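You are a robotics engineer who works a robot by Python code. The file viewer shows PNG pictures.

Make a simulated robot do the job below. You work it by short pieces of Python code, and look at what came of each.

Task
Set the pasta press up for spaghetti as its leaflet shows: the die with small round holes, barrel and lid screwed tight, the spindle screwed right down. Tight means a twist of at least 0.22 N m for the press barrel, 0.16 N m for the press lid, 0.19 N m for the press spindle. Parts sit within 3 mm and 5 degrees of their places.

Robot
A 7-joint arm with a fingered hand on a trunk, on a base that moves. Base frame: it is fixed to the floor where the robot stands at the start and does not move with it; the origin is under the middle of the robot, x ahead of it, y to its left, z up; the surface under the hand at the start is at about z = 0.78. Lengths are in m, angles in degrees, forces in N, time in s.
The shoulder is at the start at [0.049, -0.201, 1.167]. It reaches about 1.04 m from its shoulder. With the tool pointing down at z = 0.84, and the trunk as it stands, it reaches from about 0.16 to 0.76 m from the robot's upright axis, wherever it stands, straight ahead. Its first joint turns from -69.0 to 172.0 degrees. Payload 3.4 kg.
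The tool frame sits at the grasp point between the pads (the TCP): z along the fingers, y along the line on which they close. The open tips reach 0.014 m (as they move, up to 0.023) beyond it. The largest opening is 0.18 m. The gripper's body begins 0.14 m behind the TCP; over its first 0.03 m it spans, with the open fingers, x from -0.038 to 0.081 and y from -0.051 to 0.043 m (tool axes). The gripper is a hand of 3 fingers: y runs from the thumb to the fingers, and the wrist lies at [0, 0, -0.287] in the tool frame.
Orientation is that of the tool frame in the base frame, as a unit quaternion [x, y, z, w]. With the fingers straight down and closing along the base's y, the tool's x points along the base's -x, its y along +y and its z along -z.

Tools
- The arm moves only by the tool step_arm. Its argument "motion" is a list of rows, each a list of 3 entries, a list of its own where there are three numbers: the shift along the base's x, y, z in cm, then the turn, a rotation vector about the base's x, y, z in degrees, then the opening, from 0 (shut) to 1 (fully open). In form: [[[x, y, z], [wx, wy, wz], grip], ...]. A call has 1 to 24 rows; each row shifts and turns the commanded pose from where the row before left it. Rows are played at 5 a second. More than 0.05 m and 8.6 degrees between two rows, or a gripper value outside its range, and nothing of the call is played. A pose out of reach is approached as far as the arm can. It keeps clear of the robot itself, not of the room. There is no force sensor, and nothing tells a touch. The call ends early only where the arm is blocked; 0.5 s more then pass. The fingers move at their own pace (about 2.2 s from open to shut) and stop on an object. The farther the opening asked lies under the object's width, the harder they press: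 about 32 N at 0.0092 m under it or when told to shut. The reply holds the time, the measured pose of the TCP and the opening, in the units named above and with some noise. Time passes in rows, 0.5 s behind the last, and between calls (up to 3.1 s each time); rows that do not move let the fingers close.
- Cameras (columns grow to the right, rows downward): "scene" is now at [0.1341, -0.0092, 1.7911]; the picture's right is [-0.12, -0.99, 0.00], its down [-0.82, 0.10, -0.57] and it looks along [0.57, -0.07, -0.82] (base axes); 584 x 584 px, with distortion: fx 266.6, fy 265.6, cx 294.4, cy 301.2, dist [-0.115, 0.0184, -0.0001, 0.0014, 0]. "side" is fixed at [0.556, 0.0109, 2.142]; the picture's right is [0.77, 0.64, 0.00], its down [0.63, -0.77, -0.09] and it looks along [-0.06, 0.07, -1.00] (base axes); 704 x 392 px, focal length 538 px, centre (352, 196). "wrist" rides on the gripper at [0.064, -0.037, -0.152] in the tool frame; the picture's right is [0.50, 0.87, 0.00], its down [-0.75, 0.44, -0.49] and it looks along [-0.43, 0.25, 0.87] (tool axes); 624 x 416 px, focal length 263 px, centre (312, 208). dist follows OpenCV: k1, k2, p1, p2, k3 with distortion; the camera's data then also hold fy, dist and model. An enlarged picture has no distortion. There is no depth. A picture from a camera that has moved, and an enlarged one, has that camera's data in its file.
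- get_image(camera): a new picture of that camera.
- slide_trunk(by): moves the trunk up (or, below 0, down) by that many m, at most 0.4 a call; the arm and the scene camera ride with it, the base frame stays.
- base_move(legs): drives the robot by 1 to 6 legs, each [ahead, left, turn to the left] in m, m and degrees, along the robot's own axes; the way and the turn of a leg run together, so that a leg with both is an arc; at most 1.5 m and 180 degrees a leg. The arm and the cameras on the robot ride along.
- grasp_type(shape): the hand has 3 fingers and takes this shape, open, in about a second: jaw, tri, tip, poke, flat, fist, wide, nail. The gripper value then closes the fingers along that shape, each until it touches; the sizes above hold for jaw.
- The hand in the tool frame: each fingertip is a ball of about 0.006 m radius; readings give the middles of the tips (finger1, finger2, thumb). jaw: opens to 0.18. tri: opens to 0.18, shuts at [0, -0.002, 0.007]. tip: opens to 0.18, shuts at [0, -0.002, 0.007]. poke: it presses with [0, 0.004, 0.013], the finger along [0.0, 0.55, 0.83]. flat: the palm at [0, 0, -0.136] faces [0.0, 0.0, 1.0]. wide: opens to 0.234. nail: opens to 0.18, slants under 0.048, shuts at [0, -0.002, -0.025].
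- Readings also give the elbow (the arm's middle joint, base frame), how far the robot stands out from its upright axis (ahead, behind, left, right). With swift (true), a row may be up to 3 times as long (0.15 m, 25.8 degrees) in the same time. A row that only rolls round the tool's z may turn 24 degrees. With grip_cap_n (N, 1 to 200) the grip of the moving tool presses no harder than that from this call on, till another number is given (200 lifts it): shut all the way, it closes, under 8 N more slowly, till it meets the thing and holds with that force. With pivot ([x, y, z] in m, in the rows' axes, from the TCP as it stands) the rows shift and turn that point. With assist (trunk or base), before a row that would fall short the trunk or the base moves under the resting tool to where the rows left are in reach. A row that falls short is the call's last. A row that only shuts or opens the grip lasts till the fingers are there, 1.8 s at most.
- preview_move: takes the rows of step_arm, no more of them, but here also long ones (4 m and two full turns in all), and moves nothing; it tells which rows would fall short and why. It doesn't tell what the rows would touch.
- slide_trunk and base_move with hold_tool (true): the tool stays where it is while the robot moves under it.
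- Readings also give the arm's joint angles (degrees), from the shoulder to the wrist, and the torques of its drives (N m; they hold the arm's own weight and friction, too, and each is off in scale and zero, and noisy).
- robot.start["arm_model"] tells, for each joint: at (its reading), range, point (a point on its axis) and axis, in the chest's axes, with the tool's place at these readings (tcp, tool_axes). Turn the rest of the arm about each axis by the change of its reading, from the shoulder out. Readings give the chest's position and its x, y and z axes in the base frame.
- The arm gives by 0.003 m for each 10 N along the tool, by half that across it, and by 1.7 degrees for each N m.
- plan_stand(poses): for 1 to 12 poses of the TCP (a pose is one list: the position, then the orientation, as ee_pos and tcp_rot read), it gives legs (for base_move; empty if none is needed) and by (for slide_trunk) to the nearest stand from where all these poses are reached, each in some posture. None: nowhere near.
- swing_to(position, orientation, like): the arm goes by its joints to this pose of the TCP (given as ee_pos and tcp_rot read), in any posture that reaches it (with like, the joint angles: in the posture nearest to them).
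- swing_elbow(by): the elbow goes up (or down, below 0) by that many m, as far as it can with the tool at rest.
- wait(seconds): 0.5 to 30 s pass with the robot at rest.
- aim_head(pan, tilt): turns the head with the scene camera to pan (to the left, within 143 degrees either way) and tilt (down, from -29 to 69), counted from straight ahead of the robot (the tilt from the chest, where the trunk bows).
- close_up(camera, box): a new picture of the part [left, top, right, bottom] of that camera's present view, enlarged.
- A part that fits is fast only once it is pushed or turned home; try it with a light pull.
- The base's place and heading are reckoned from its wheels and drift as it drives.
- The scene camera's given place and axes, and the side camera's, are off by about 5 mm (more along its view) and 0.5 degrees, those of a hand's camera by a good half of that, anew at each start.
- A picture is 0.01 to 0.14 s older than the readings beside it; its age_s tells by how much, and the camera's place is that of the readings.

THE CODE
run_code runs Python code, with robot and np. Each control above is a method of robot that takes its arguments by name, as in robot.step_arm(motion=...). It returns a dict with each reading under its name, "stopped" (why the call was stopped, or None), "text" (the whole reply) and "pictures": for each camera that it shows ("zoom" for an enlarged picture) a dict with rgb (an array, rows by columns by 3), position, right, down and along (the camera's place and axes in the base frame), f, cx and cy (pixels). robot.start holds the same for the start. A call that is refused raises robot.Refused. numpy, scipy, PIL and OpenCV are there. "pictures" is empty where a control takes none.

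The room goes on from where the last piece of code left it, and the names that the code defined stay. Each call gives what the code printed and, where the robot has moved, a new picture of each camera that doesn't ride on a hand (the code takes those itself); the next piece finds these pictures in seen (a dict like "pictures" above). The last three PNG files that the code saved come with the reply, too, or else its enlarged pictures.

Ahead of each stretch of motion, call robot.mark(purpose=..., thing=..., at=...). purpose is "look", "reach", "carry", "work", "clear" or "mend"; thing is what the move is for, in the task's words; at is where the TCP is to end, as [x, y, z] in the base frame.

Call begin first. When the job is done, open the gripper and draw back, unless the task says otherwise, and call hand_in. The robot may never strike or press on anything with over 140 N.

Request:
begin()

```text
The code runs in /workdir/runs/start0.
t: 0.0
ee_pos: [0.3405, 0.2828, 1.1055]
tcp_rot: [0.0, 1.0, 0.0, 0.0]
width: 0.1799
shape: jaw
fingertips: [[0.083, 0.0482, 0.0073], [-0.0827, 0.0483, 0.0067], [0.0, -0.096, 0.007]]
joint angles: [104.4, -19.5, -61.1, 93.0, 100.6, -115.2, 27.0]
joint torques: [14.91, 1.2, 11.24, -1.8, -0.96, 0.25, -0.1]
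elbow: [0.3954, -0.0463, 1.2342]
trunk travel left (down, up): [-0.275, 0.267]
robot x, y, heading: [-0.0015, -0.0029, -0.2]
stands out: [0.468, 0.255, 0.34, 0.276]
chest position: [0.0319, -0.0007, 1.1687]
chest axes: [[0.9951, 0.0, -0.0989], [0.0, 1.0, 0.0001], [0.0989, -0.0001, 0.9951]]
head pan, tilt: [-7.0, 55.0]
at 0 s; pictures: scene, side
```

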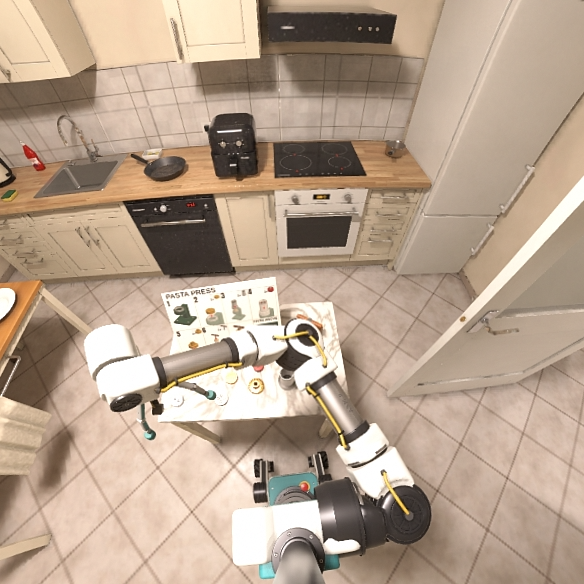

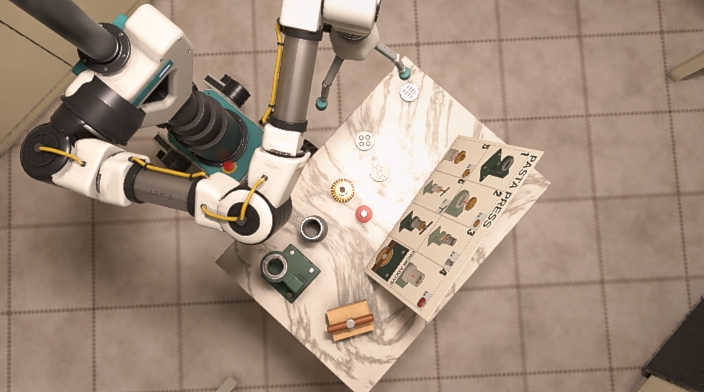

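```python
from PIL import Image
import cv2, json
print(robot.start.keys())
print(robot.start['arm_model'])
def save(p,name):
    Image.fromarray(p['rgb']).save(name)
r=robot.close_up(camera='side',box=[360,125,560,325]); p=r['pictures']['zoom']; print(p['rgb'].shape, {k:v for k,v in p.items() if k!='rgb'})
Image.fromarray(p['rgb']).rotate(123,expand=True,resample=Image.BICUBIC).save('a.png')
r=robot.close_up(camera='scene',box=[155,270,295,370]); p=r['pictures']['zoom']; save(p,'b.png')
r=robot.close_up(camera='side',box=[240,150,420,350]); p=r['pictures']['zoom']; save(p,'c.png')
```

```text
dict_keys(['stopped', 'text', 't', 'ee_pos', 'tcp_rot', 'width', 'shape', 'fingertips', 'joint angles', 'joint torques', 'elbow', 'trunk travel left (down, up)', 'robot x, y, heading', 'stands out', 'chest position', 'chest axes', 'head pan, tilt', 'pictures', 'arm_model'])
{'at': [104.43, -19.55, -61.07, 92.98, 100.6, -115.19, 27.03], 'range': [[-66.0, 170.0], [-23.0, 147.0], [-147.0, 147.0], [2.0, 144.0], [-164.0, 164.0], [-115.0, 115.0], [-172.0, 172.0]], 'point': [[0.0162, -0.1259, 0.0003], [0.0162, -0.2008, 0.0004], [0.1215, -0.1622, 0.0278], [0.3541, -0.0456, 0.1045], [0.3313, 0.0582, 0.1561], [0.2809, 0.2831, 0.2541], [0.2865, 0.2831, 0.1994]], 'axis': [[0.0, -1.0, 0.0001], [0.2523, -0.0001, -0.9677], [0.9119, 0.3346, 0.2377], [-0.0642, -0.4557, 0.8878], [-0.4522, 0.8064, 0.3812], [0.8863, 0.4543, 0.0902], [0.1015, -0.0005, -0.9948]], 'slides': [False, False, False, False, False, False, False], 'tcp': [0.3101, 0.283, -0.0316], 'tool_axes': [[-0.9948, 0.0001, -0.1015], [0.0001, 1.0, -0.0005], [0.1015, -0.0005, -0.9948]]}
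(392, 704, 3) {'position': array([0.556 , 0.0109, 2.142 ]), 'right': array([0.7715, 0.6362, 0.    ]), 'down': array([ 0.6338, -0.7686, -0.0871]), 'along': array([-0.0554,  0.0672, -0.9962]), 'f': 1055.5, 'cx': 140.3, 'cy': 139.2, 'age_s': 0.093}
at 0 s; pictures: a.png, b.png, c.png
```

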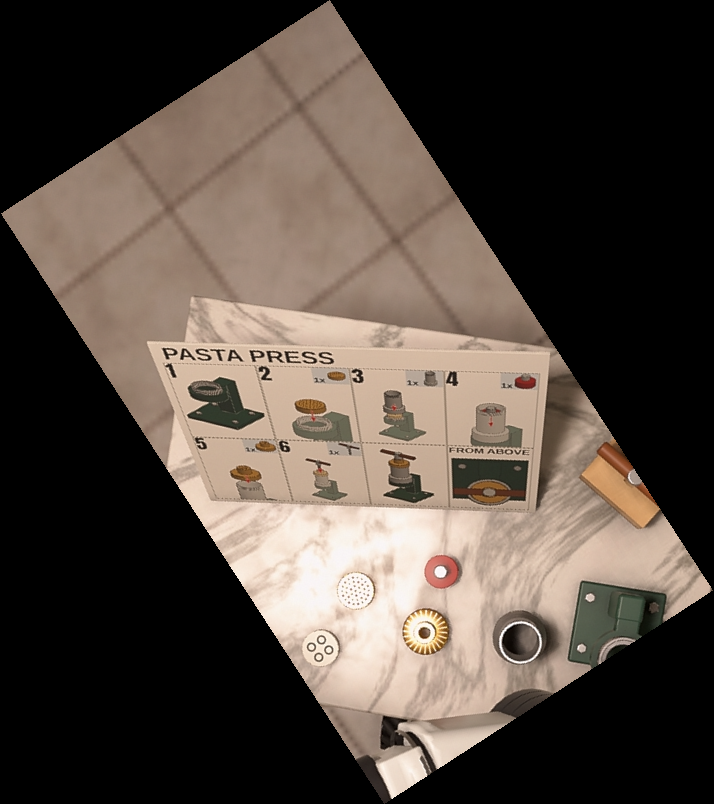

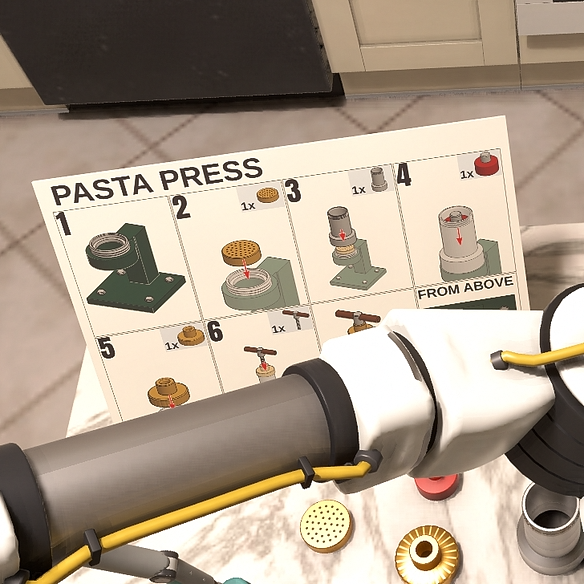

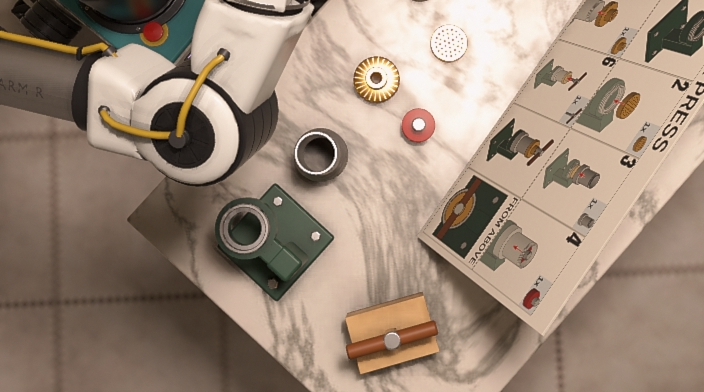

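```python
def zoom(cam,box,name=None,rot=0):
    r=robot.close_up(camera=cam,box=box); p=r['pictures']['zoom']
    if name:
        im=Image.fromarray(p['rgb'])
        if rot: im=im.rotate(rot,expand=True,resample=Image.BICUBIC)
        im.save(name)
    return p
zoom('scene',[160,285,225,350],'a.png');zoom('scene',[220,280,285,345],'b.png')
zoom('side',[375,135,520,315],'c.png',123)
```

```text
at 0 s; pictures: a.png, b.png, c.png
```

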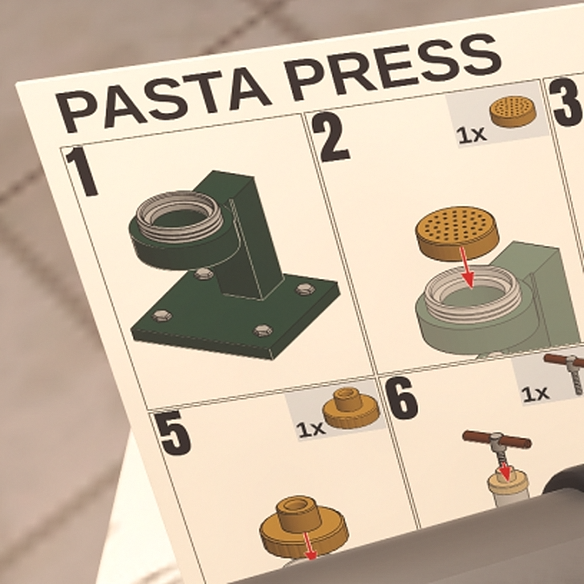

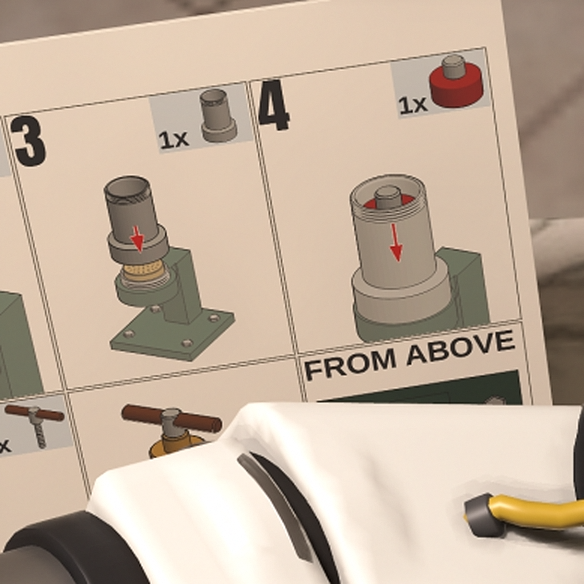

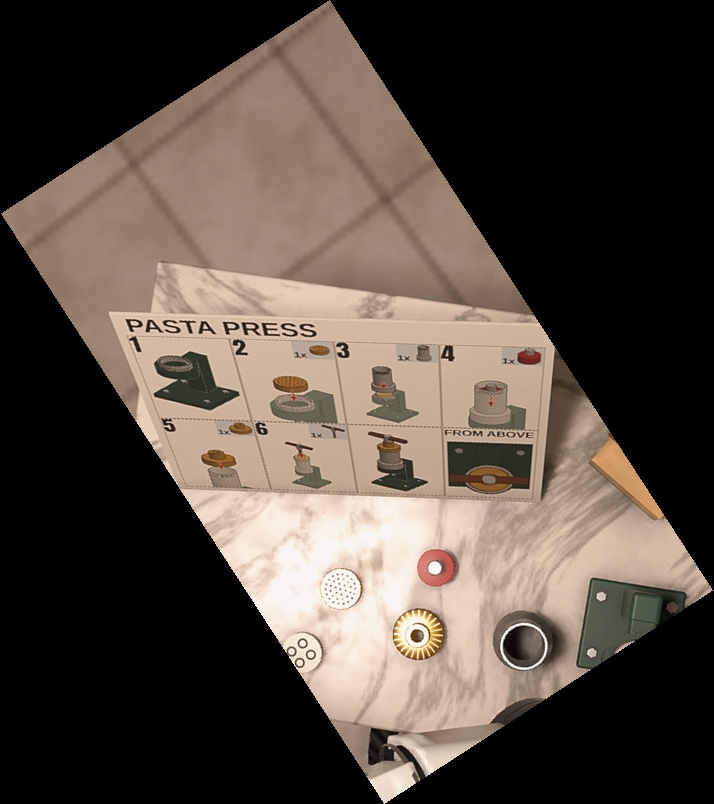

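```python
S1=zoom('side',[330,120,447,185],'a.png');
S2=zoom('side',[300,160,417,225],'b.png')
S3=zoom('side',[230,205,347,270],'c.png')
S4=zoom('side',[230,240,347,305],'d.png')
S5=zoom('side',[290,285,407,350],'e.png')
S6=zoom('side',[350,60,467,125],'f.png')
def stack(ps,name):
    Image.fromarray(np.vstack([p['rgb'] for p in ps])).save(name)
stack([S1,S2,S6],'a.png');stack([S3,S4,S5],'b.png')
C1=zoom('scene',[160,330,260,430],'c.png')
for p in (S1,S2,S3,C1): print({k:v for k,v in p.items() if k!='rgb'})
```

```text
{'position': array([0.556 , 0.0109, 2.142 ]), 'right': array([0.7715, 0.6362, 0.    ]), 'down': array([ 0.6338, -0.7686, -0.0871]), 'along': array([-0.0554,  0.0672, -0.9962]), 'f': 3240.2, 'cx': 132.4, 'cy': 457.7, 'age_s': 0.093}
{'position': array([0.556 , 0.0109, 2.142 ]), 'right': array([0.7715, 0.6362, 0.    ]), 'down': array([ 0.6338, -0.7686, -0.0871]), 'along': array([-0.0554,  0.0672, -0.9962]), 'f': 3240.2, 'cx': 312.9, 'cy': 217.1, 'age_s': 0.093}
{'position': array([0.556 , 0.0109, 2.142 ]), 'right': array([0.7715, 0.6362, 0.    ]), 'down': array([ 0.6338, -0.7686, -0.0871]), 'along': array([-0.0554,  0.0672, -0.9962]), 'f': 3240.2, 'cx': 734.1, 'cy': -53.7, 'age_s': 0.093}
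{'position': array([ 0.1341, -0.0092,  1.7911]), 'right': array([-1.215e-01, -9.926e-01,  2.000e-04]), 'down': array([-0.8151,  0.0996, -0.5706]), 'along': array([ 0.5664, -0.0695, -0.8212]), 'f': 1434.0, 'cx': 769.9, 'cy': -156.0, 'age_s': 0.019}
at 0 s; pictures: a.png, b.png, c.png
```

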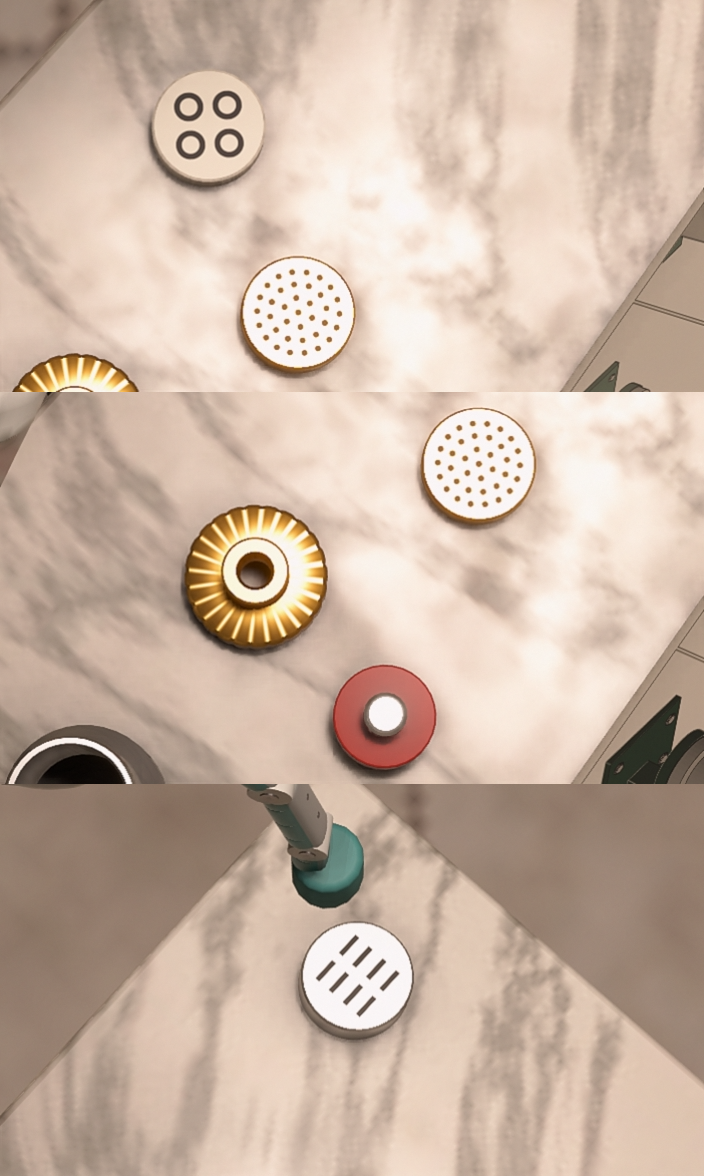

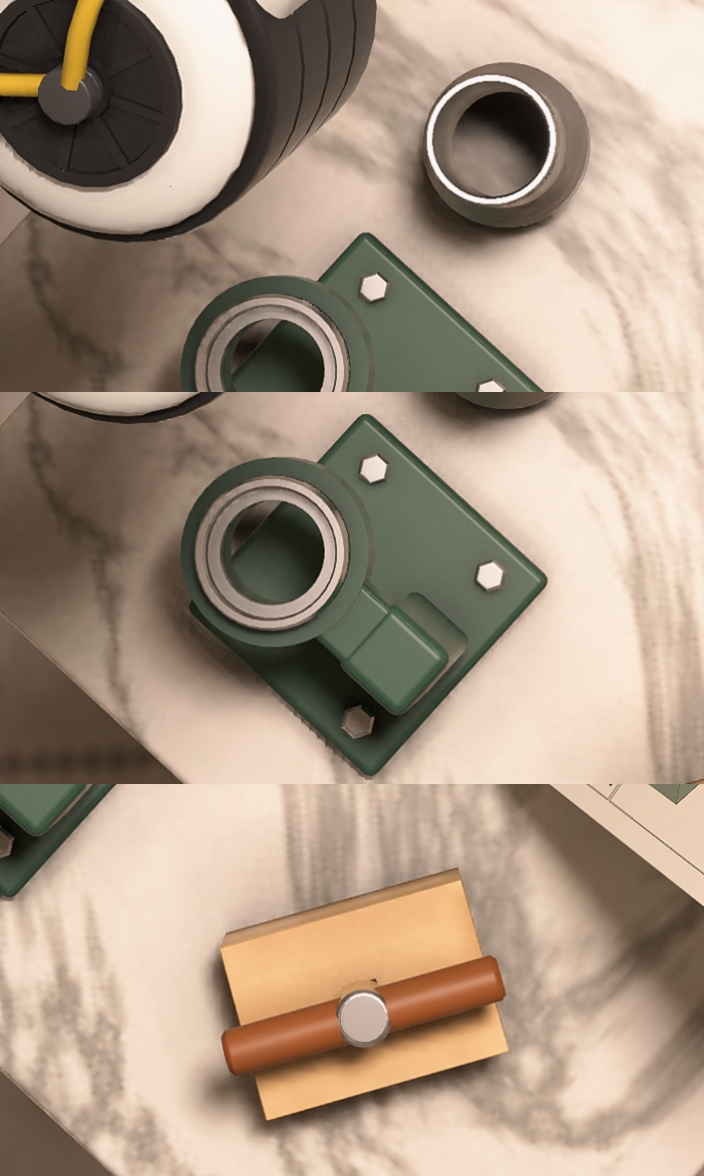

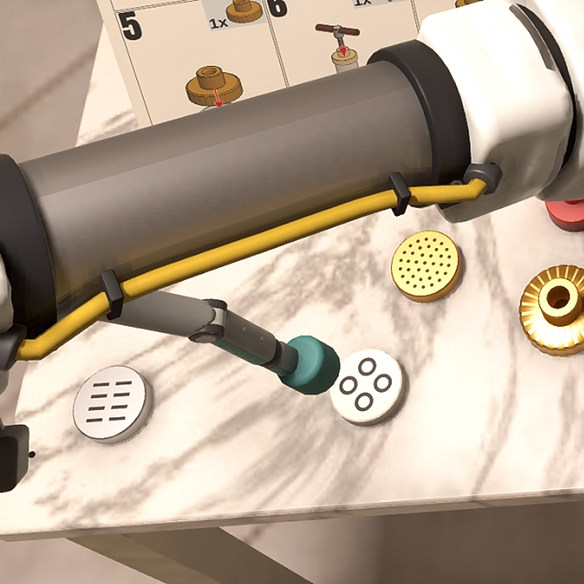

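```python
from scipy.spatial.transform import Rotation as Rot
np.set_printoptions(precision=4,suppress=True,linewidth=160)
def ray(p,u,v):
    if 'dist' in p and p['dist'] is not None and np.any(p['dist']):
        K=np.array([[p['f'],0,p['cx']],[0,p.get('fy',p['f']),p['cy']],[0,0,1]])
        x,y=cv2.undistortPointsIter(np.array([[[u,v]]],float),K,np.array(p['dist'],float),None,None,(3,100,1e-9))[0,0]
    else:
        x,y=(u-p['cx'])/p['f'],(v-p['cy'])/p['f']
    d=np.array(p['along'])+x*np.array(p['right'])+y*np.array(p['down'])
    return np.array(p['position'],float),d/np.linalg.norm(d)
def atz(p,u,v,z):
    o,d=ray(p,u,v); return o+d*(z-o[2])/d[2]
def tri(*obs):
    A=np.zeros((3,3));b=np.zeros(3);rs=[ray(*o) for o in obs]
    for o,d in rs:
        M=np.eye(3)-np.outer(d,d);A+=M;b+=M@o
    x=np.linalg.solve(A,b)
    return x,[float(np.linalg.norm(np.cross(x-o,d))) for o,d in rs]
def proj(p,X):
    X=np.atleast_2d(X)-np.array(p['position'])
    z=X@np.array(p['along'])
    return np.c_[p['cx']+p['f']*(X@np.array(p['right']))/z,p['cy']+p['f']*(X@np.array(p['down']))/z]
print('die',tri((S1,298,313),(C1,425,263)))
print('die4',tri((S1,208,125),(C1,366,384)))
print('dieslot',tri((S6,357,975-784),(C1,110,402)))
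print('lid',tri((S2,255,571-392),(C1,562,297)))
w=robot.get_image(camera='wrist')['pictures']['wrist']; save(w,'a.png'); print({k:v for k,v in w.items() if k!='rgb'})
C2=zoom('scene',[225,345,305,425],'b.png')
C3=zoom('scene',[90,350,240,450],'c.png')
```

```text
die (array([0.4959, 0.1925, 0.7909]), [0.0009057348166196463, 0.0009057348166195723])
die4 (array([0.4163, 0.2297, 0.7949]), [0.0008440145186827776, 0.0008440145186826679])
dieslot (array([0.4246, 0.399 , 0.7965]), [0.0019445309085855858, 0.001944530908585535])
lid (array([0.4536, 0.0961, 0.8107]), [0.0016202577650052626, 0.0016202577650052884])
{'position': array([0.2766, 0.2454, 1.258 ]), 'right': array([-0.5018,  0.865 , -0.0005]), 'down': array([0.7529, 0.4371, 0.4921]), 'along': array([ 0.4259,  0.2466, -0.8704]), 'f': 263.2, 'cx': 312.0, 'cy': 208.0, 'age_s': 0.051}
at 0 s; pictures: a.png, b.png, c.png
```

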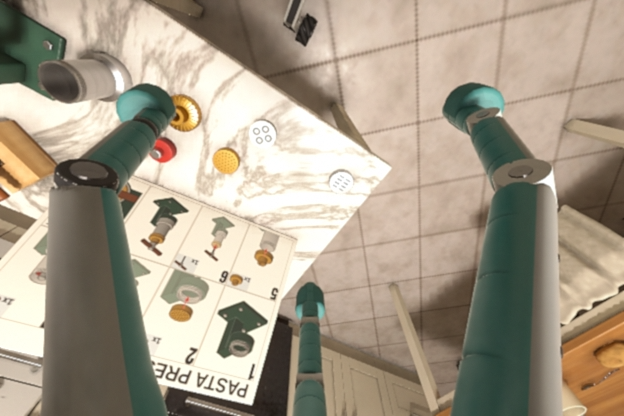

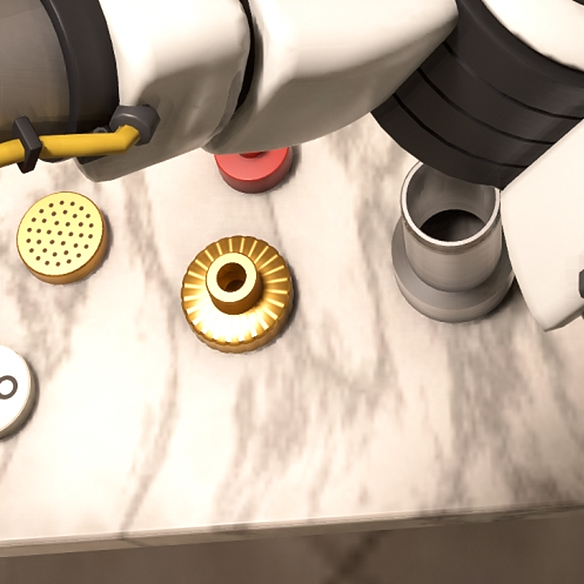

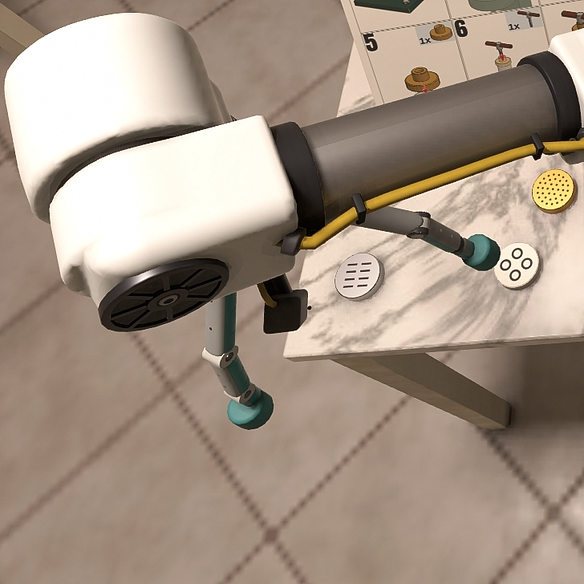

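```python
W1=zoom('wrist',[0,20,240,180],'a.png')
W2=zoom('wrist',[250,260,370,340],'b.png')
W3=zoom('wrist',[420,70,570,170],'c.png')
print({k:v for k,v in W1.items() if k!='rgb'})
```

```text
{'position': array([0.2766, 0.2454, 1.258 ]), 'right': array([-0.5018,  0.865 , -0.0005]), 'down': array([0.7529, 0.4371, 0.4921]), 'along': array([ 0.4259,  0.2466, -0.8704]), 'f': 684.3, 'cx': 811.2, 'cy': 488.8, 'age_s': 0.051}
at 0 s; pictures: a.png, b.png, c.png
```

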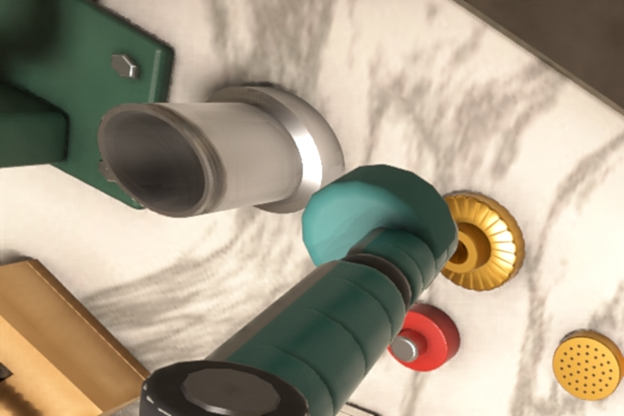

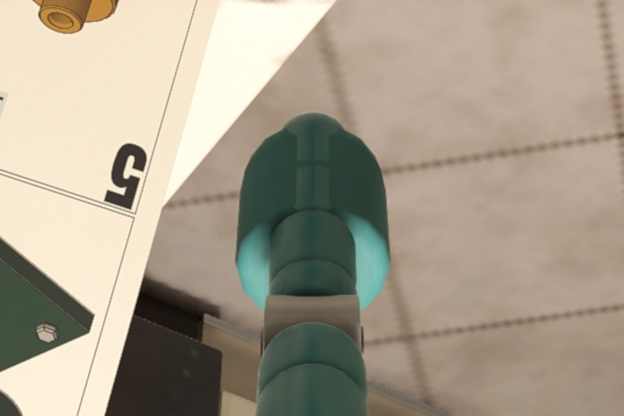

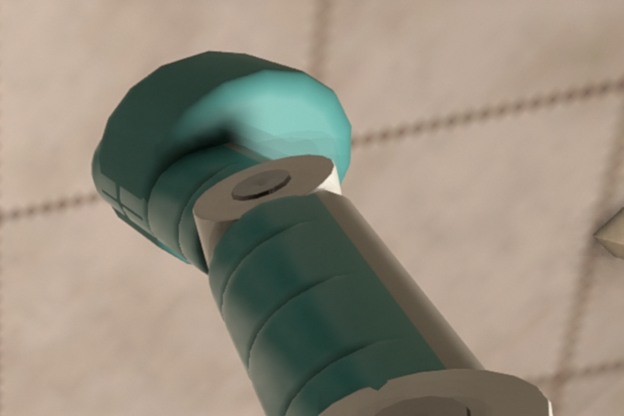

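```python
from PIL import ImageDraw
st=robot.start
def pose(r):
    return np.array(r['ee_pos'],float),Rot.from_quat(r['tcp_rot'])
P0,R0=pose(st)
tips=P0+R0.apply(np.array(st['fingertips']))
def draw_balls(p,tips,rad=0.006):
    im=Image.fromarray(p['rgb']);d=ImageDraw.Draw(im)
    for t in tips:
        u,v=proj(p,t)[0]; r=p['f']*rad/((t-p['position'])@p['along'])
        d.ellipse([u-r,v-r,u+r,v+r],outline=(255,0,0))
    return im
ims=[draw_balls(p,tips) for p in (W1,W2,W3)]
Image.fromarray(np.vstack([np.array(i) for i in ims])).save('a.png')
S7=zoom('side',[300,50,430,122]);
C4=zoom('scene',[190,375,230,415]);C5=zoom('scene',[130,415,170,455])
draw_balls(S7,tips).save('b.png')
Image.fromarray(np.hstack([np.array(draw_balls(p,tips)) for p in (C4,C5)])).save('c.png')
print('barrel top',tri((S3,491,139),(C2,452,198)), tri((S3,491,139),(W1,158,159)))
print('ring',atz(S4,272,553-392,0.87))
print('spindle',atz(S5,364,1018-784,0.88))
print('plunger',tri((S2,385,714-392),(W1,402,349)))
print('die',tri((S1,298,313),(W1,588,367)),tri((C1,425,263),(W1,588,367)))
```

```text
barrel top (array([ 0.4603, -0.0227,  0.8734]), [0.0003308603609385885, 0.00033086036093857703]) (array([ 0.4607, -0.0223,  0.8824]), [0.00029898483110273673, 0.00029898483110271575])
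ring [ 0.4522 -0.1462  0.87  ]
spindle [ 0.6713 -0.1343  0.88  ]
plunger (array([0.5324, 0.085 , 0.8245]), [0.0004471121446386556, 0.00044711214463859906])
die (array([0.4957, 0.1917, 0.7982]), [0.0008012876291388717, 0.0008012876291389396]) (array([0.4946, 0.1906, 0.7975]), [0.0009840706251043252, 0.000984070625104528])
at 0 s; pictures: a.png, b.png, c.png
```

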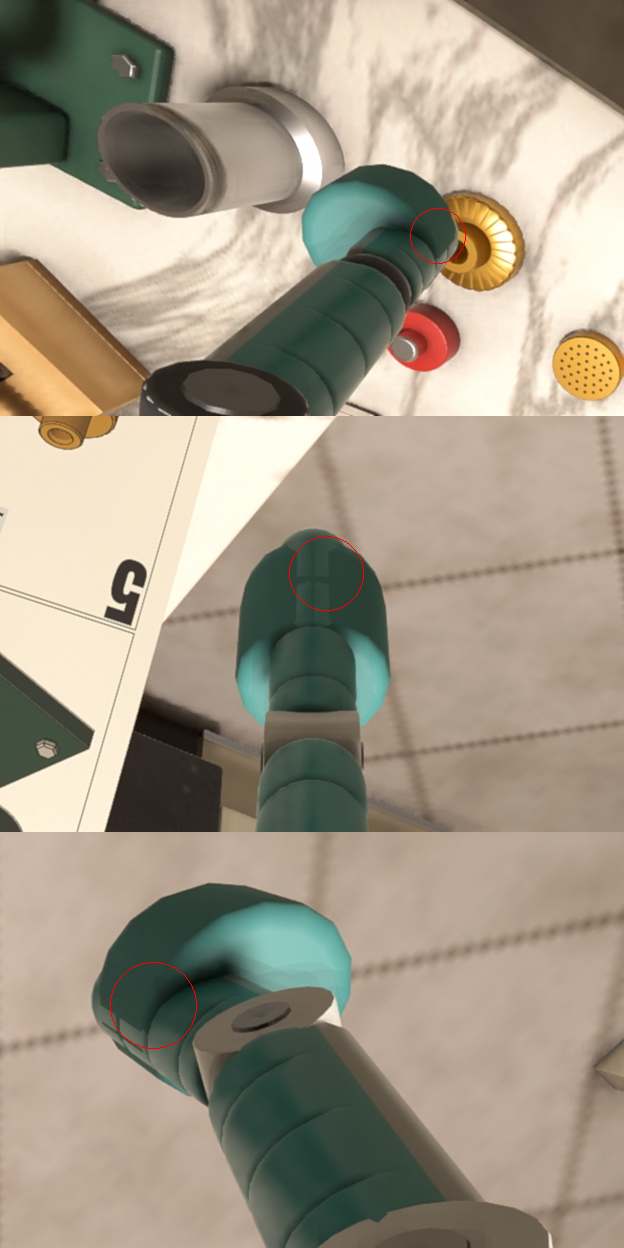

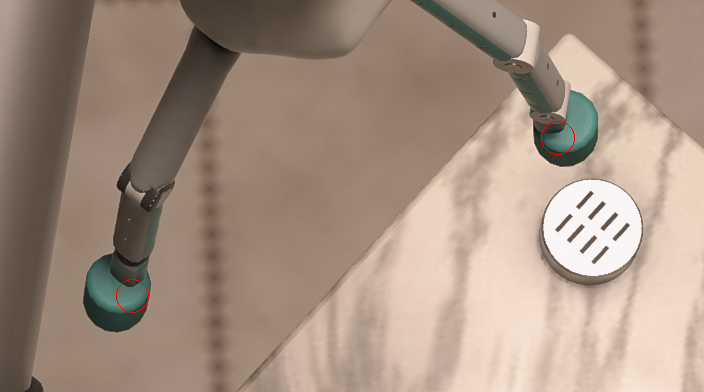

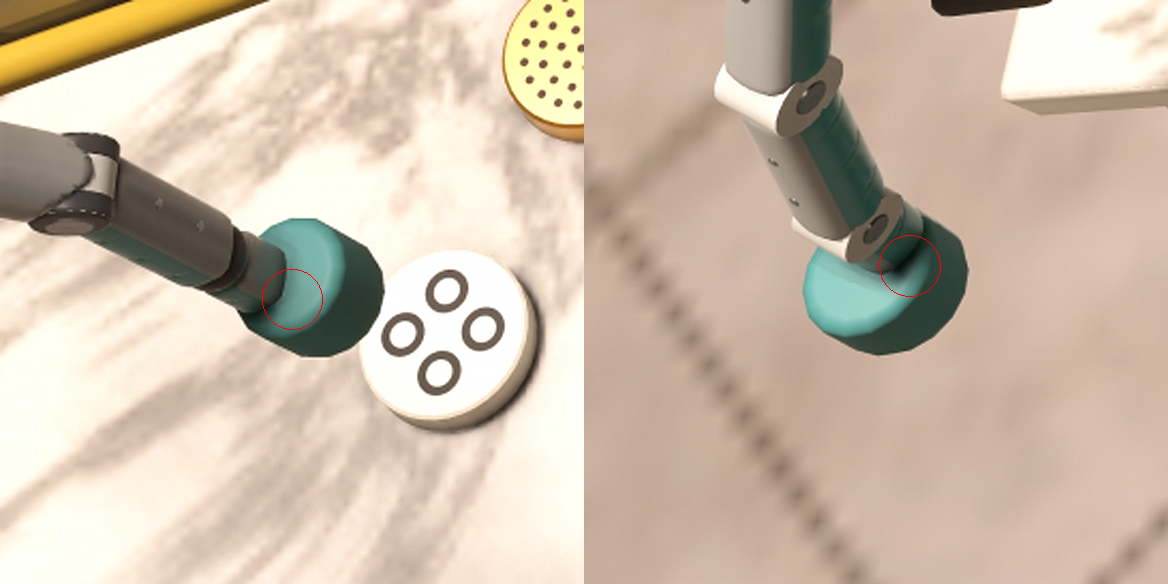

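```python
def Rdown(yaw): return Rot.from_euler('z',yaw,degrees=True)*Rot.from_quat([0,1,0,0])
def Q(yaw): return list(Rdown(yaw).as_quat())
poses=[[0.495,0.191,0.795]+Q(0),[0.452,-0.146,0.89]+Q(30),[0.452,-0.146,1.12]+Q(0),[0.671,-0.134,0.87]+Q(0),[0.671,-0.134,1.1]+Q(0),[0.46,-0.022,0.86]+Q(120)]
r=robot.plan_stand(poses=poses); print(r['text'])
r=robot.get_image(camera='side'); print(r.keys()); print(r['text'])
for tgt in ([0.495,0.191,0.795],[0.452,-0.146,0.89],[0.452,-0.146,1.12],[0.671,-0.134,1.12]):
    d=(np.array(tgt)-P0)*100
    r=robot.preview_move(motion=[[list(d),[0,0,0],0.5]]); print(r['text'])
print(r.keys())
```

```text
legs: [[0.075, 0.0, 0.0]]
by: 0.0
dict_keys(['stopped', 'text', 'taken', 'pictures'])
taken
every row is in reach
fingertips at the last pose, as now bent (base frame): [[0.412, 0.239, 0.788], [0.578, 0.239, 0.788], [0.495, 0.095, 0.788]]
every row is in reach
fingertips at the last pose, as now bent (base frame): [[0.369, -0.098, 0.883], [0.535, -0.098, 0.883], [0.452, -0.242, 0.883]]
every row is in reach
fingertips at the last pose, as now bent (base frame): [[0.369, -0.098, 1.113], [0.535, -0.098, 1.113], [0.452, -0.242, 1.113]]
every row is in reach
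fingertips at the last pose, as now bent (base frame): [[0.588, -0.086, 1.113], [0.754, -0.086, 1.113], [0.671, -0.23, 1.113]]
dict_keys(['stopped', 'text', 'every row is in reach', 'fingertips at the last pose, as now bent (base frame)', 'pictures'])
at 0 s; pictures: scene, side
```

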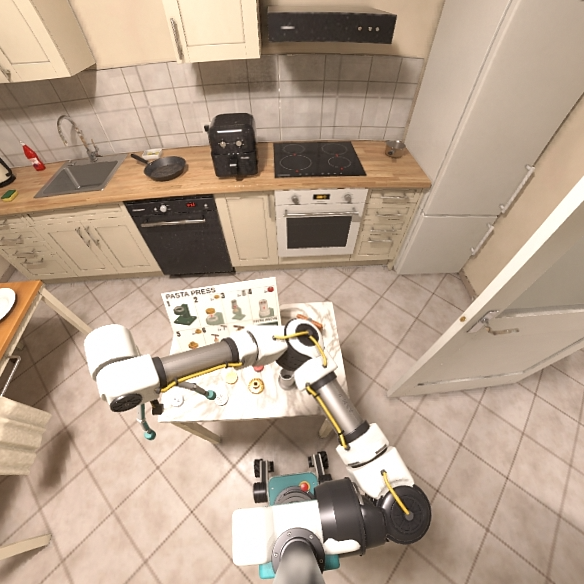

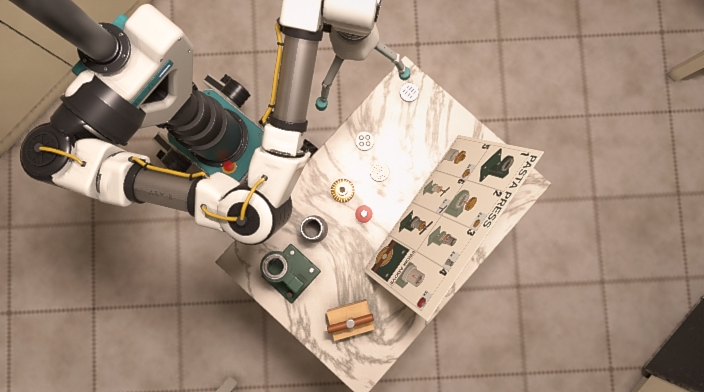

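```python
from scipy.optimize import least_squares
AM=st['arm_model']
q_at=np.array(AM['at']);qr=np.array(AM['range']);pts=np.array(AM['point']);axs=np.array(AM['axis']);axs/=np.linalg.norm(axs,axis=1)[:,None]
def fk(q,cp,ca):
    R=np.eye(3);t=np.zeros(3);js=[]
    for i in range(7):
        js.append(R@pts[i]+t)
        Ri=Rot.from_rotvec(axs[i]*np.radians(q[i]-q_at[i])).as_matrix()
        t=R@(pts[i]-Ri@pts[i])+t;R=R@Ri
    p=R@np.array(AM['tcp'])+t;Rt=R@np.array(AM['tool_axes']).T
    C=np.array(ca).T
    return cp+C@p,C@Rt,[cp+C@j for j in js]
def ik(p,R,q0,cp,ca,w=0.0005):
    def f(q):
        pp,RR,_=fk(q,cp,ca)
        return np.r_[(pp-p)*100,Rot.from_matrix(RR@R.as_matrix().T).as_rotvec()*20,(q-q0)*w]
    s=least_squares(f,np.clip(q0,qr[:,0]+.01,qr[:,1]-.01),bounds=(qr[:,0],qr[:,1]))
    return s.x,np.linalg.norm(s.fun[:6])
cp=np.array(st['chest position']);ca=st['chest axes']
print(fk(q_at,cp,ca)[:2])
for dz in (0,0.12,0.2):
    q=q_at.copy();print('dz',dz)
    cur=P0
    for tgt in ([0.495,0.191,0.795],[0.452,-0.146,0.89],[0.46,-0.022,0.86],[0.452,-0.146,1.0],[0.452,-0.146,1.12],[0.671,-0.134,0.88],[0.671,-0.134,1.12]):
        for s in np.linspace(0,1,8)[1:]:
            q,e=ik(cur+(np.array(tgt)-cur)*s,Rdown(0),q,cp+[0,0,dz],ca)
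        cur=np.array(tgt)
        print(tgt,q.round(0),round(e,3),fk(q,cp+[0,0,dz],ca)[2][3])
# leaflet corners
Z=zoom('scene',[155,270,295,370])
sd=robot.get_image(camera='side')['pictures']['side']
print(tri((Z,33,180),(sd,545,151)),tri((Z,505,116),(sd,428,321)),atz(sd,458,136,0.785),atz(sd,365,271,0.785))
```

```text
(array([0.3374, 0.2823, 1.1066]), array([[-1.    ,  0.0001,  0.0026],
       [ 0.0001,  1.    , -0.0004],
       [-0.0026, -0.0004, -1.    ]]))
dz 0
[0.495, 0.191, 0.795] [ 80.  -0. -87.  94.  75. -94.   3.] 0.0 [ 0.4193 -0.1692  1.0661]
[0.452, -0.146, 0.89] [ 84.  51. -75. 135.  89. -99.  -7.] 0.0 [ 0.3099 -0.4814  1.1204]
[0.46, -0.022, 0.86] [ 82.  32. -80. 127.  83. -99.   4.] 0.0 [ 0.3835 -0.3788  1.0954]
[0.452, -0.146, 1.0] [  94.   49.  -66.  131.  105. -108.   -5.] 0.0 [ 0.3238 -0.4718  1.1726]
[0.452, -0.146, 1.12] [ 108.   45.  -62.  121.  118. -115.   -5.] 0.0 [ 0.3315 -0.4526  1.2433]
[0.671, -0.134, 0.88] [ 88.  31. -79.  88.  83. -97. -34.] 0.0 [ 0.3923 -0.3723  1.1294]
[0.671, -0.134, 1.12] [ 108.   24.  -72.   75.   95. -115.  -37.] 0.0 [ 0.4007 -0.3327  1.2544]
dz 0.12
[0.495, 0.191, 0.795] [ 74.  -1. -98.  87.  69. -82.   1.] 0.0 [ 0.4035 -0.1606  1.1421]
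[0.452, -0.146, 0.89] [ 81.  51. -94. 132.  73. -85.  -8.] 0.0 [ 0.3051 -0.4813  1.2184]
[0.46, -0.022, 0.86] [ 78.  32. -95. 123.  70. -86.   2.] 0.0 [ 0.3753 -0.3785  1.1839]
[0.452, -0.146, 1.0] [ 91.  52. -85. 135.  89. -93.  -7.] 0.0 [ 0.3092 -0.4853  1.2681]
[0.452, -0.146, 1.12] [ 102.   50.  -76.  131.  106. -101.   -7.] 0.0 [ 0.3143 -0.4783  1.3276]
[0.671, -0.134, 0.88] [ 84.  30. -90.  85.  80. -83. -35.] 0.0 [ 0.3897 -0.367   1.2164]
[0.671, -0.134, 1.12] [ 102.   30.  -81.   85.   95. -102.  -34.] 0.0 [ 0.3948 -0.3658  1.3305]
dz 0.2
[0.495, 0.191, 0.795] [  69.   -4. -104.   77.   66.  -74.   -2.] 0.0 [ 0.3873 -0.1434  1.1923]
[0.452, -0.146, 0.89] [  79.   49. -104.  126.   64.  -76.   -8.] 0.0 [ 0.311  -0.4703  1.2794]
[0.46, -0.022, 0.86] [  75.   30. -104.  116.   63.  -77.    1.] 0.0 [ 0.3728 -0.3672  1.2402]
[0.452, -0.146, 1.0] [ 88.  52. -97. 133.  78. -84.  -7.] 0.0 [ 0.3095 -0.4832  1.3297]
[0.452, -0.146, 1.12] [100.  52. -87. 135.  96. -92.  -7.] 0.0 [ 0.3091 -0.4853  1.3887]
[0.671, -0.134, 0.88] [ 81.  27. -98.  79.  80. -74. -36.] 0.0 [ 0.392  -0.35    1.2736]
[0.671, -0.134, 1.12] [ 99.  31. -89.  88.  93. -93. -34.] 0.0 [ 0.3925 -0.3748  1.3891]
(array([0.7443, 0.4057, 1.0412]), [0.005155084331499641, 0.005155084331499275]) (array([ 0.7753, -0.0144,  1.0312]), [0.0019202243034873287, 0.0019202243034873241]) [0.5916 0.3934 0.785 ] [ 0.6253 -0.0221  0.785 ]
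at 0 s; pictures: 031_zoom.png
```

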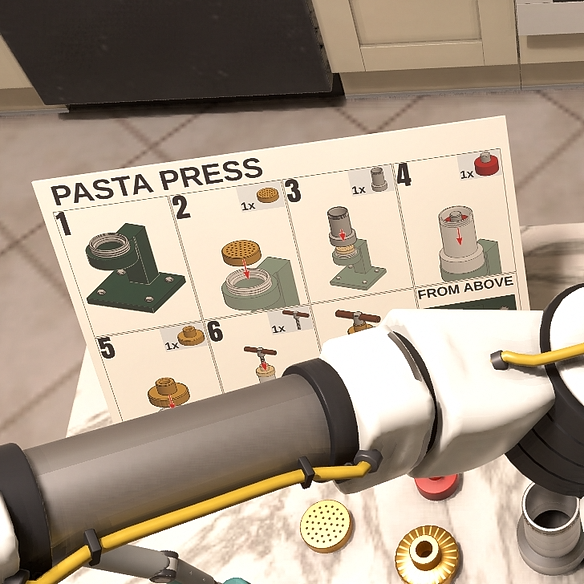

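```python
for i in range(5):
    p=robot.get_image(camera='wrist')['pictures']['wrist']; print(p['position'],p['right'],p['along'],p['age_s'])
Rc=np.c_[p['right'],p['down'],p['along']]
print(R0.inv().apply(p['position']-P0), R0.inv().as_matrix()@Rc)
print(robot.start['text'])
```

```text
[0.2766 0.2454 1.258 ] [-0.5018  0.865  -0.0005] [ 0.4259  0.2466 -0.8704] 0.051
[0.2766 0.2454 1.258 ] [-0.5018  0.865  -0.0005] [ 0.4259  0.2466 -0.8704] 0.051
[0.2766 0.2454 1.258 ] [-0.5018  0.865  -0.0005] [ 0.4259  0.2466 -0.8704] 0.051
[0.2766 0.2454 1.258 ] [-0.5018  0.865  -0.0005] [ 0.4259  0.2466 -0.8704] 0.051
[0.2766 0.2454 1.258 ] [-0.5018  0.865  -0.0005] [ 0.4259  0.2466 -0.8704] 0.051
[ 0.0639 -0.0374 -0.1525] [[ 0.5018 -0.7529 -0.4259]
 [ 0.865   0.4371  0.2466]
 [ 0.0005 -0.4921  0.8704]]
t: 0.0
ee_pos: [0.3405, 0.2828, 1.1055]
tcp_rot: [0.0, 1.0, 0.0, 0.0]
width: 0.1799
shape: jaw
fingertips: [[0.083, 0.0482, 0.0073], [-0.0827, 0.0483, 0.0067], [0.0, -0.096, 0.007]]
joint angles: [104.4, -19.5, -61.1, 93.0, 100.6, -115.2, 27.0]
joint torques: [14.91, 1.2, 11.24, -1.8, -0.96, 0.25, -0.1]
elbow: [0.3954, -0.0463, 1.2342]
trunk travel left (down, up): [-0.275, 0.267]
robot x, y, heading: [-0.0015, -0.0029, -0.2]
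stands out: [0.468, 0.255, 0.34, 0.276]
chest position: [0.0319, -0.0007, 1.1687]
chest axes: [[0.9951, 0.0, -0.0989], [0.0, 1.0, 0.0001], [0.0989, -0.0001, 0.9951]]
head pan, tilt: [-7.0, 55.0]
at 0 s; pictures: none, as the robot has not moved
```

```python
CAMP=R0.inv().apply(p['position']-P0); CAMR=R0.inv().as_matrix()@Rc
class G: pass
g=G(); g.p=P0.copy(); g.yaw=0.; g.grip=1.; g.last=st; LOG=[]; VIEWS={}
def show(r):
    P,R=pose(r); e=(R*Rdown(g.yaw).inv()).as_rotvec(degrees=True)
    print('t',r['t'],'pos',P,'err mm',((P-g.p)*1000).round(1),'rot err',e.round(2),'w',r['width'],'stopped',r['stopped'])
    print('  q',r['joint angles'],'tau',r['joint torques']); print('  tips',r['fingertips'])
def play(rows,quiet=False,**kw):
    r=None
    for i in range(0,len(rows),24):
        ch=rows[i:i+24]
        r=robot.step_arm(motion=ch,**kw)
        g.p=g.p+np.sum([c[0] for c in ch],axis=0)/100; g.yaw+=sum(c[1][2] for c in ch); g.grip=ch[-1][2]
        g.last=r; LOG.append((r,g.p.copy(),g.yaw))
        if r['stopped']: print('STOPPED',r['text']); break
    if not quiet: show(r)
    return r
def path_rows(wps,yaw=None,grip=None,vmax=0.04,wmax=8.0,nmin=1,yawspan=(0,1),smooth=0.03):
    """flowing path through way points (corners rounded), eased; yaw and grip change on the way"""
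    pts_=[g.p.copy()]+[np.array(w,float) for w in wps]
    poly=[pts_[0]]
    for i in range(1,len(pts_)-1):
        a,b,c=pts_[i-1],pts_[i],pts_[i+1]
        r1=min(smooth,np.linalg.norm(b-a)*0.45);r2=min(smooth,np.linalg.norm(c-b)*0.45)
        s=b+(a-b)/np.linalg.norm(a-b)*r1;e=b+(c-b)/np.linalg.norm(c-b)*r2
        for t in np.linspace(0,1,9): poly.append((1-t)**2*s+2*t*(1-t)*b+t*t*e)
    poly.append(pts_[-1]);poly=np.array(poly)
    L=np.r_[0,np.cumsum(np.linalg.norm(np.diff(poly,axis=0),axis=1))]
    dy=0 if yaw is None else yaw-g.yaw; gr=g.grip if grip is None else grip
    n=nmin
    while True:
        w=np.ones(n)
        if n>=4: w[0]=w[-1]=0.5
        if n>=8: w[0]=w[-1]=0.35; w[1]=w[-2]=0.75
        s=np.r_[0,np.cumsum(w)]/w.sum()
        Pp=np.c_[[np.interp(s*L[-1],L,poly[:,k]) for k in range(3)]].T
        Y=dy*np.clip((s-yawspan[0])/(yawspan[1]-yawspan[0]),0,1)
        if np.linalg.norm(np.diff(Pp,axis=0),axis=1).max()<=vmax+1e-9 and np.abs(np.diff(Y)).max()<=wmax+1e-9: break
        n+=1
    return [[[float(x) for x in (Pp[i+1]-Pp[i])*100],[0,0,float(Y[i+1]-Y[i])],float(gr)] for i in range(n)]
def go(wps,yaw=None,grip=None,cap=None,**kw):
    rows=path_rows(wps,yaw,grip,**kw)
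    return play(rows,**({'grip_cap_n':cap} if cap else {}))
def wrist(name,fn=None):
    p=robot.get_image(camera='wrist')['pictures']['wrist']; p['read']=g.last; VIEWS[name]=p
    if fn: save(p,fn)
    return p
robot.mark(purpose='reach',thing='die with small round holes',at=[0.495,0.191,0.797])
r=go([[0.495,0.191,0.96],[0.495,0.191,0.90]],yaw=30,grip=0.42)
p=wrist('d1','a.png'); print(p['position'], pose(r)[0]+pose(r)[1].apply(CAMP))
print(r['text'])
```

```text
t 3.0 pos [0.4955 0.191  0.9022] err mm [0.5 0.  2.2] rot err [ 0.    0.   -0.09] w 0.0746 stopped None
  q [98.3, 0.5, -89.5, 97.0, 92.7, -90.3, -23.5] tau [20.65, -1.53, 12.11, -1.16, -0.99, 0.17, -0.17]
  tips [[0.038, 0.0224, 0.0084], [-0.0376, 0.0218, 0.008], [-0.0002, -0.0438, 0.0078]]
[0.4573 0.1263 1.0528] [0.4588 0.1267 1.0547]
t: 3.0
ee_pos: [0.4955, 0.191, 0.9022]
tcp_rot: [-0.258, 0.966, 0.0, 0.0]
width: 0.0746
shape: jaw
fingertips: [[0.038, 0.0224, 0.0084], [-0.0376, 0.0218, 0.008], [-0.0002, -0.0438, 0.0078]]
joint angles: [98.3, 0.5, -89.5, 97.0, 92.7, -90.3, -23.5]
joint torques: [20.65, -1.53, 12.11, -1.16, -0.99, 0.17, -0.17]
elbow: [0.4335, -0.1705, 1.1878]
joints allow a turn about the tool's z of: [230.0, -140.0]
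trunk travel left (down, up): [-0.275, 0.267]
robot x, y, heading: [-0.0015, -0.0029, -0.2]
stands out: [0.544, 0.255, 0.264, 0.263]
chest position: [0.0317, -0.0015, 1.168]
chest axes: [[0.995, 0.0001, -0.0995], [0.0, 1.0, 0.0012], [0.0995, -0.0012, 0.995]]
head pan, tilt: [-7.0, 55.0]
at 3 s; pictures: scene, side, a.png
```

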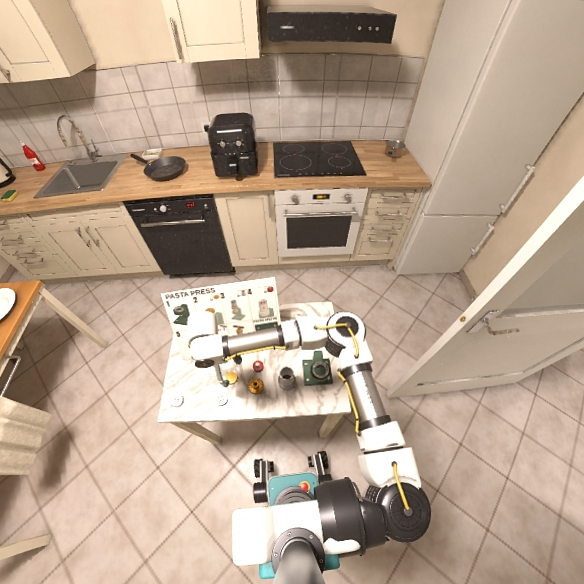

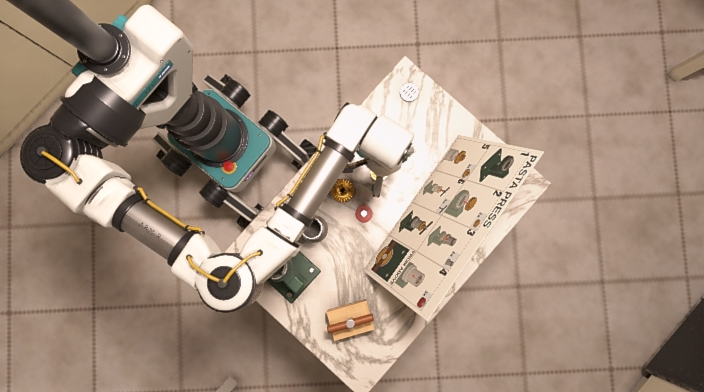

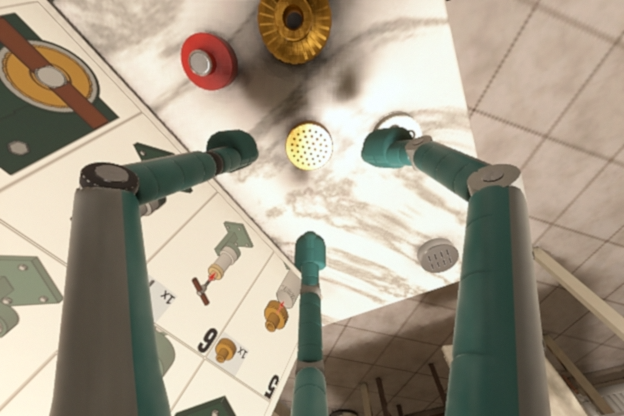

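```python
C6=zoom('scene',[272,342,337,407],'a.png')
C7=zoom('scene',[215,350,280,415],'b.png')
D1=zoom('wrist',[160,0,460,200],'c.png')
for p in (C6,D1): print({k:v for k,v in p.items() if k!='rgb'})
p=robot.get_image(camera='wrist')['pictures']['wrist'];print({k:v for k,v in p.items() if k!='rgb'})
print({k:v for k,v in VIEWS['d1'].items() if k not in('rgb','read')})
```

```text
{'position': array([ 0.1352, -0.0111,  1.791 ]), 'right': array([-0.1215, -0.9926, -0.0008]), 'down': array([-0.8155,  0.1002, -0.57  ]), 'along': array([ 0.5659, -0.0686, -0.8216]), 'f': 2311.9, 'cx': 202.9, 'cy': -356.7, 'age_s': 0.046}
{'position': array([0.4573, 0.1263, 1.0528]), 'right': array([-0.8653,  0.5011, -0.0036]), 'down': array([0.4347, 0.7542, 0.4921]), 'along': array([ 0.2493,  0.4243, -0.8705]), 'f': 547.4, 'cx': 316.2, 'cy': 432.6, 'age_s': 0.045}
{'position': array([0.4573, 0.1263, 1.0528]), 'right': array([-0.8653,  0.5011, -0.0036]), 'down': array([0.4347, 0.7542, 0.4921]), 'along': array([ 0.2493,  0.4243, -0.8705]), 'f': 263.2, 'cx': 312.0, 'cy': 208.0, 'age_s': 0.045}
{'position': array([0.4573, 0.1263, 1.0528]), 'right': array([-0.8653,  0.5011, -0.0036]), 'down': array([0.4347, 0.7542, 0.4921]), 'along': array([ 0.2493,  0.4243, -0.8705]), 'f': 263.2, 'cx': 312.0, 'cy': 208.0, 'age_s': 0.045}
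at 3 s; pictures: a.png, b.png, c.png
```

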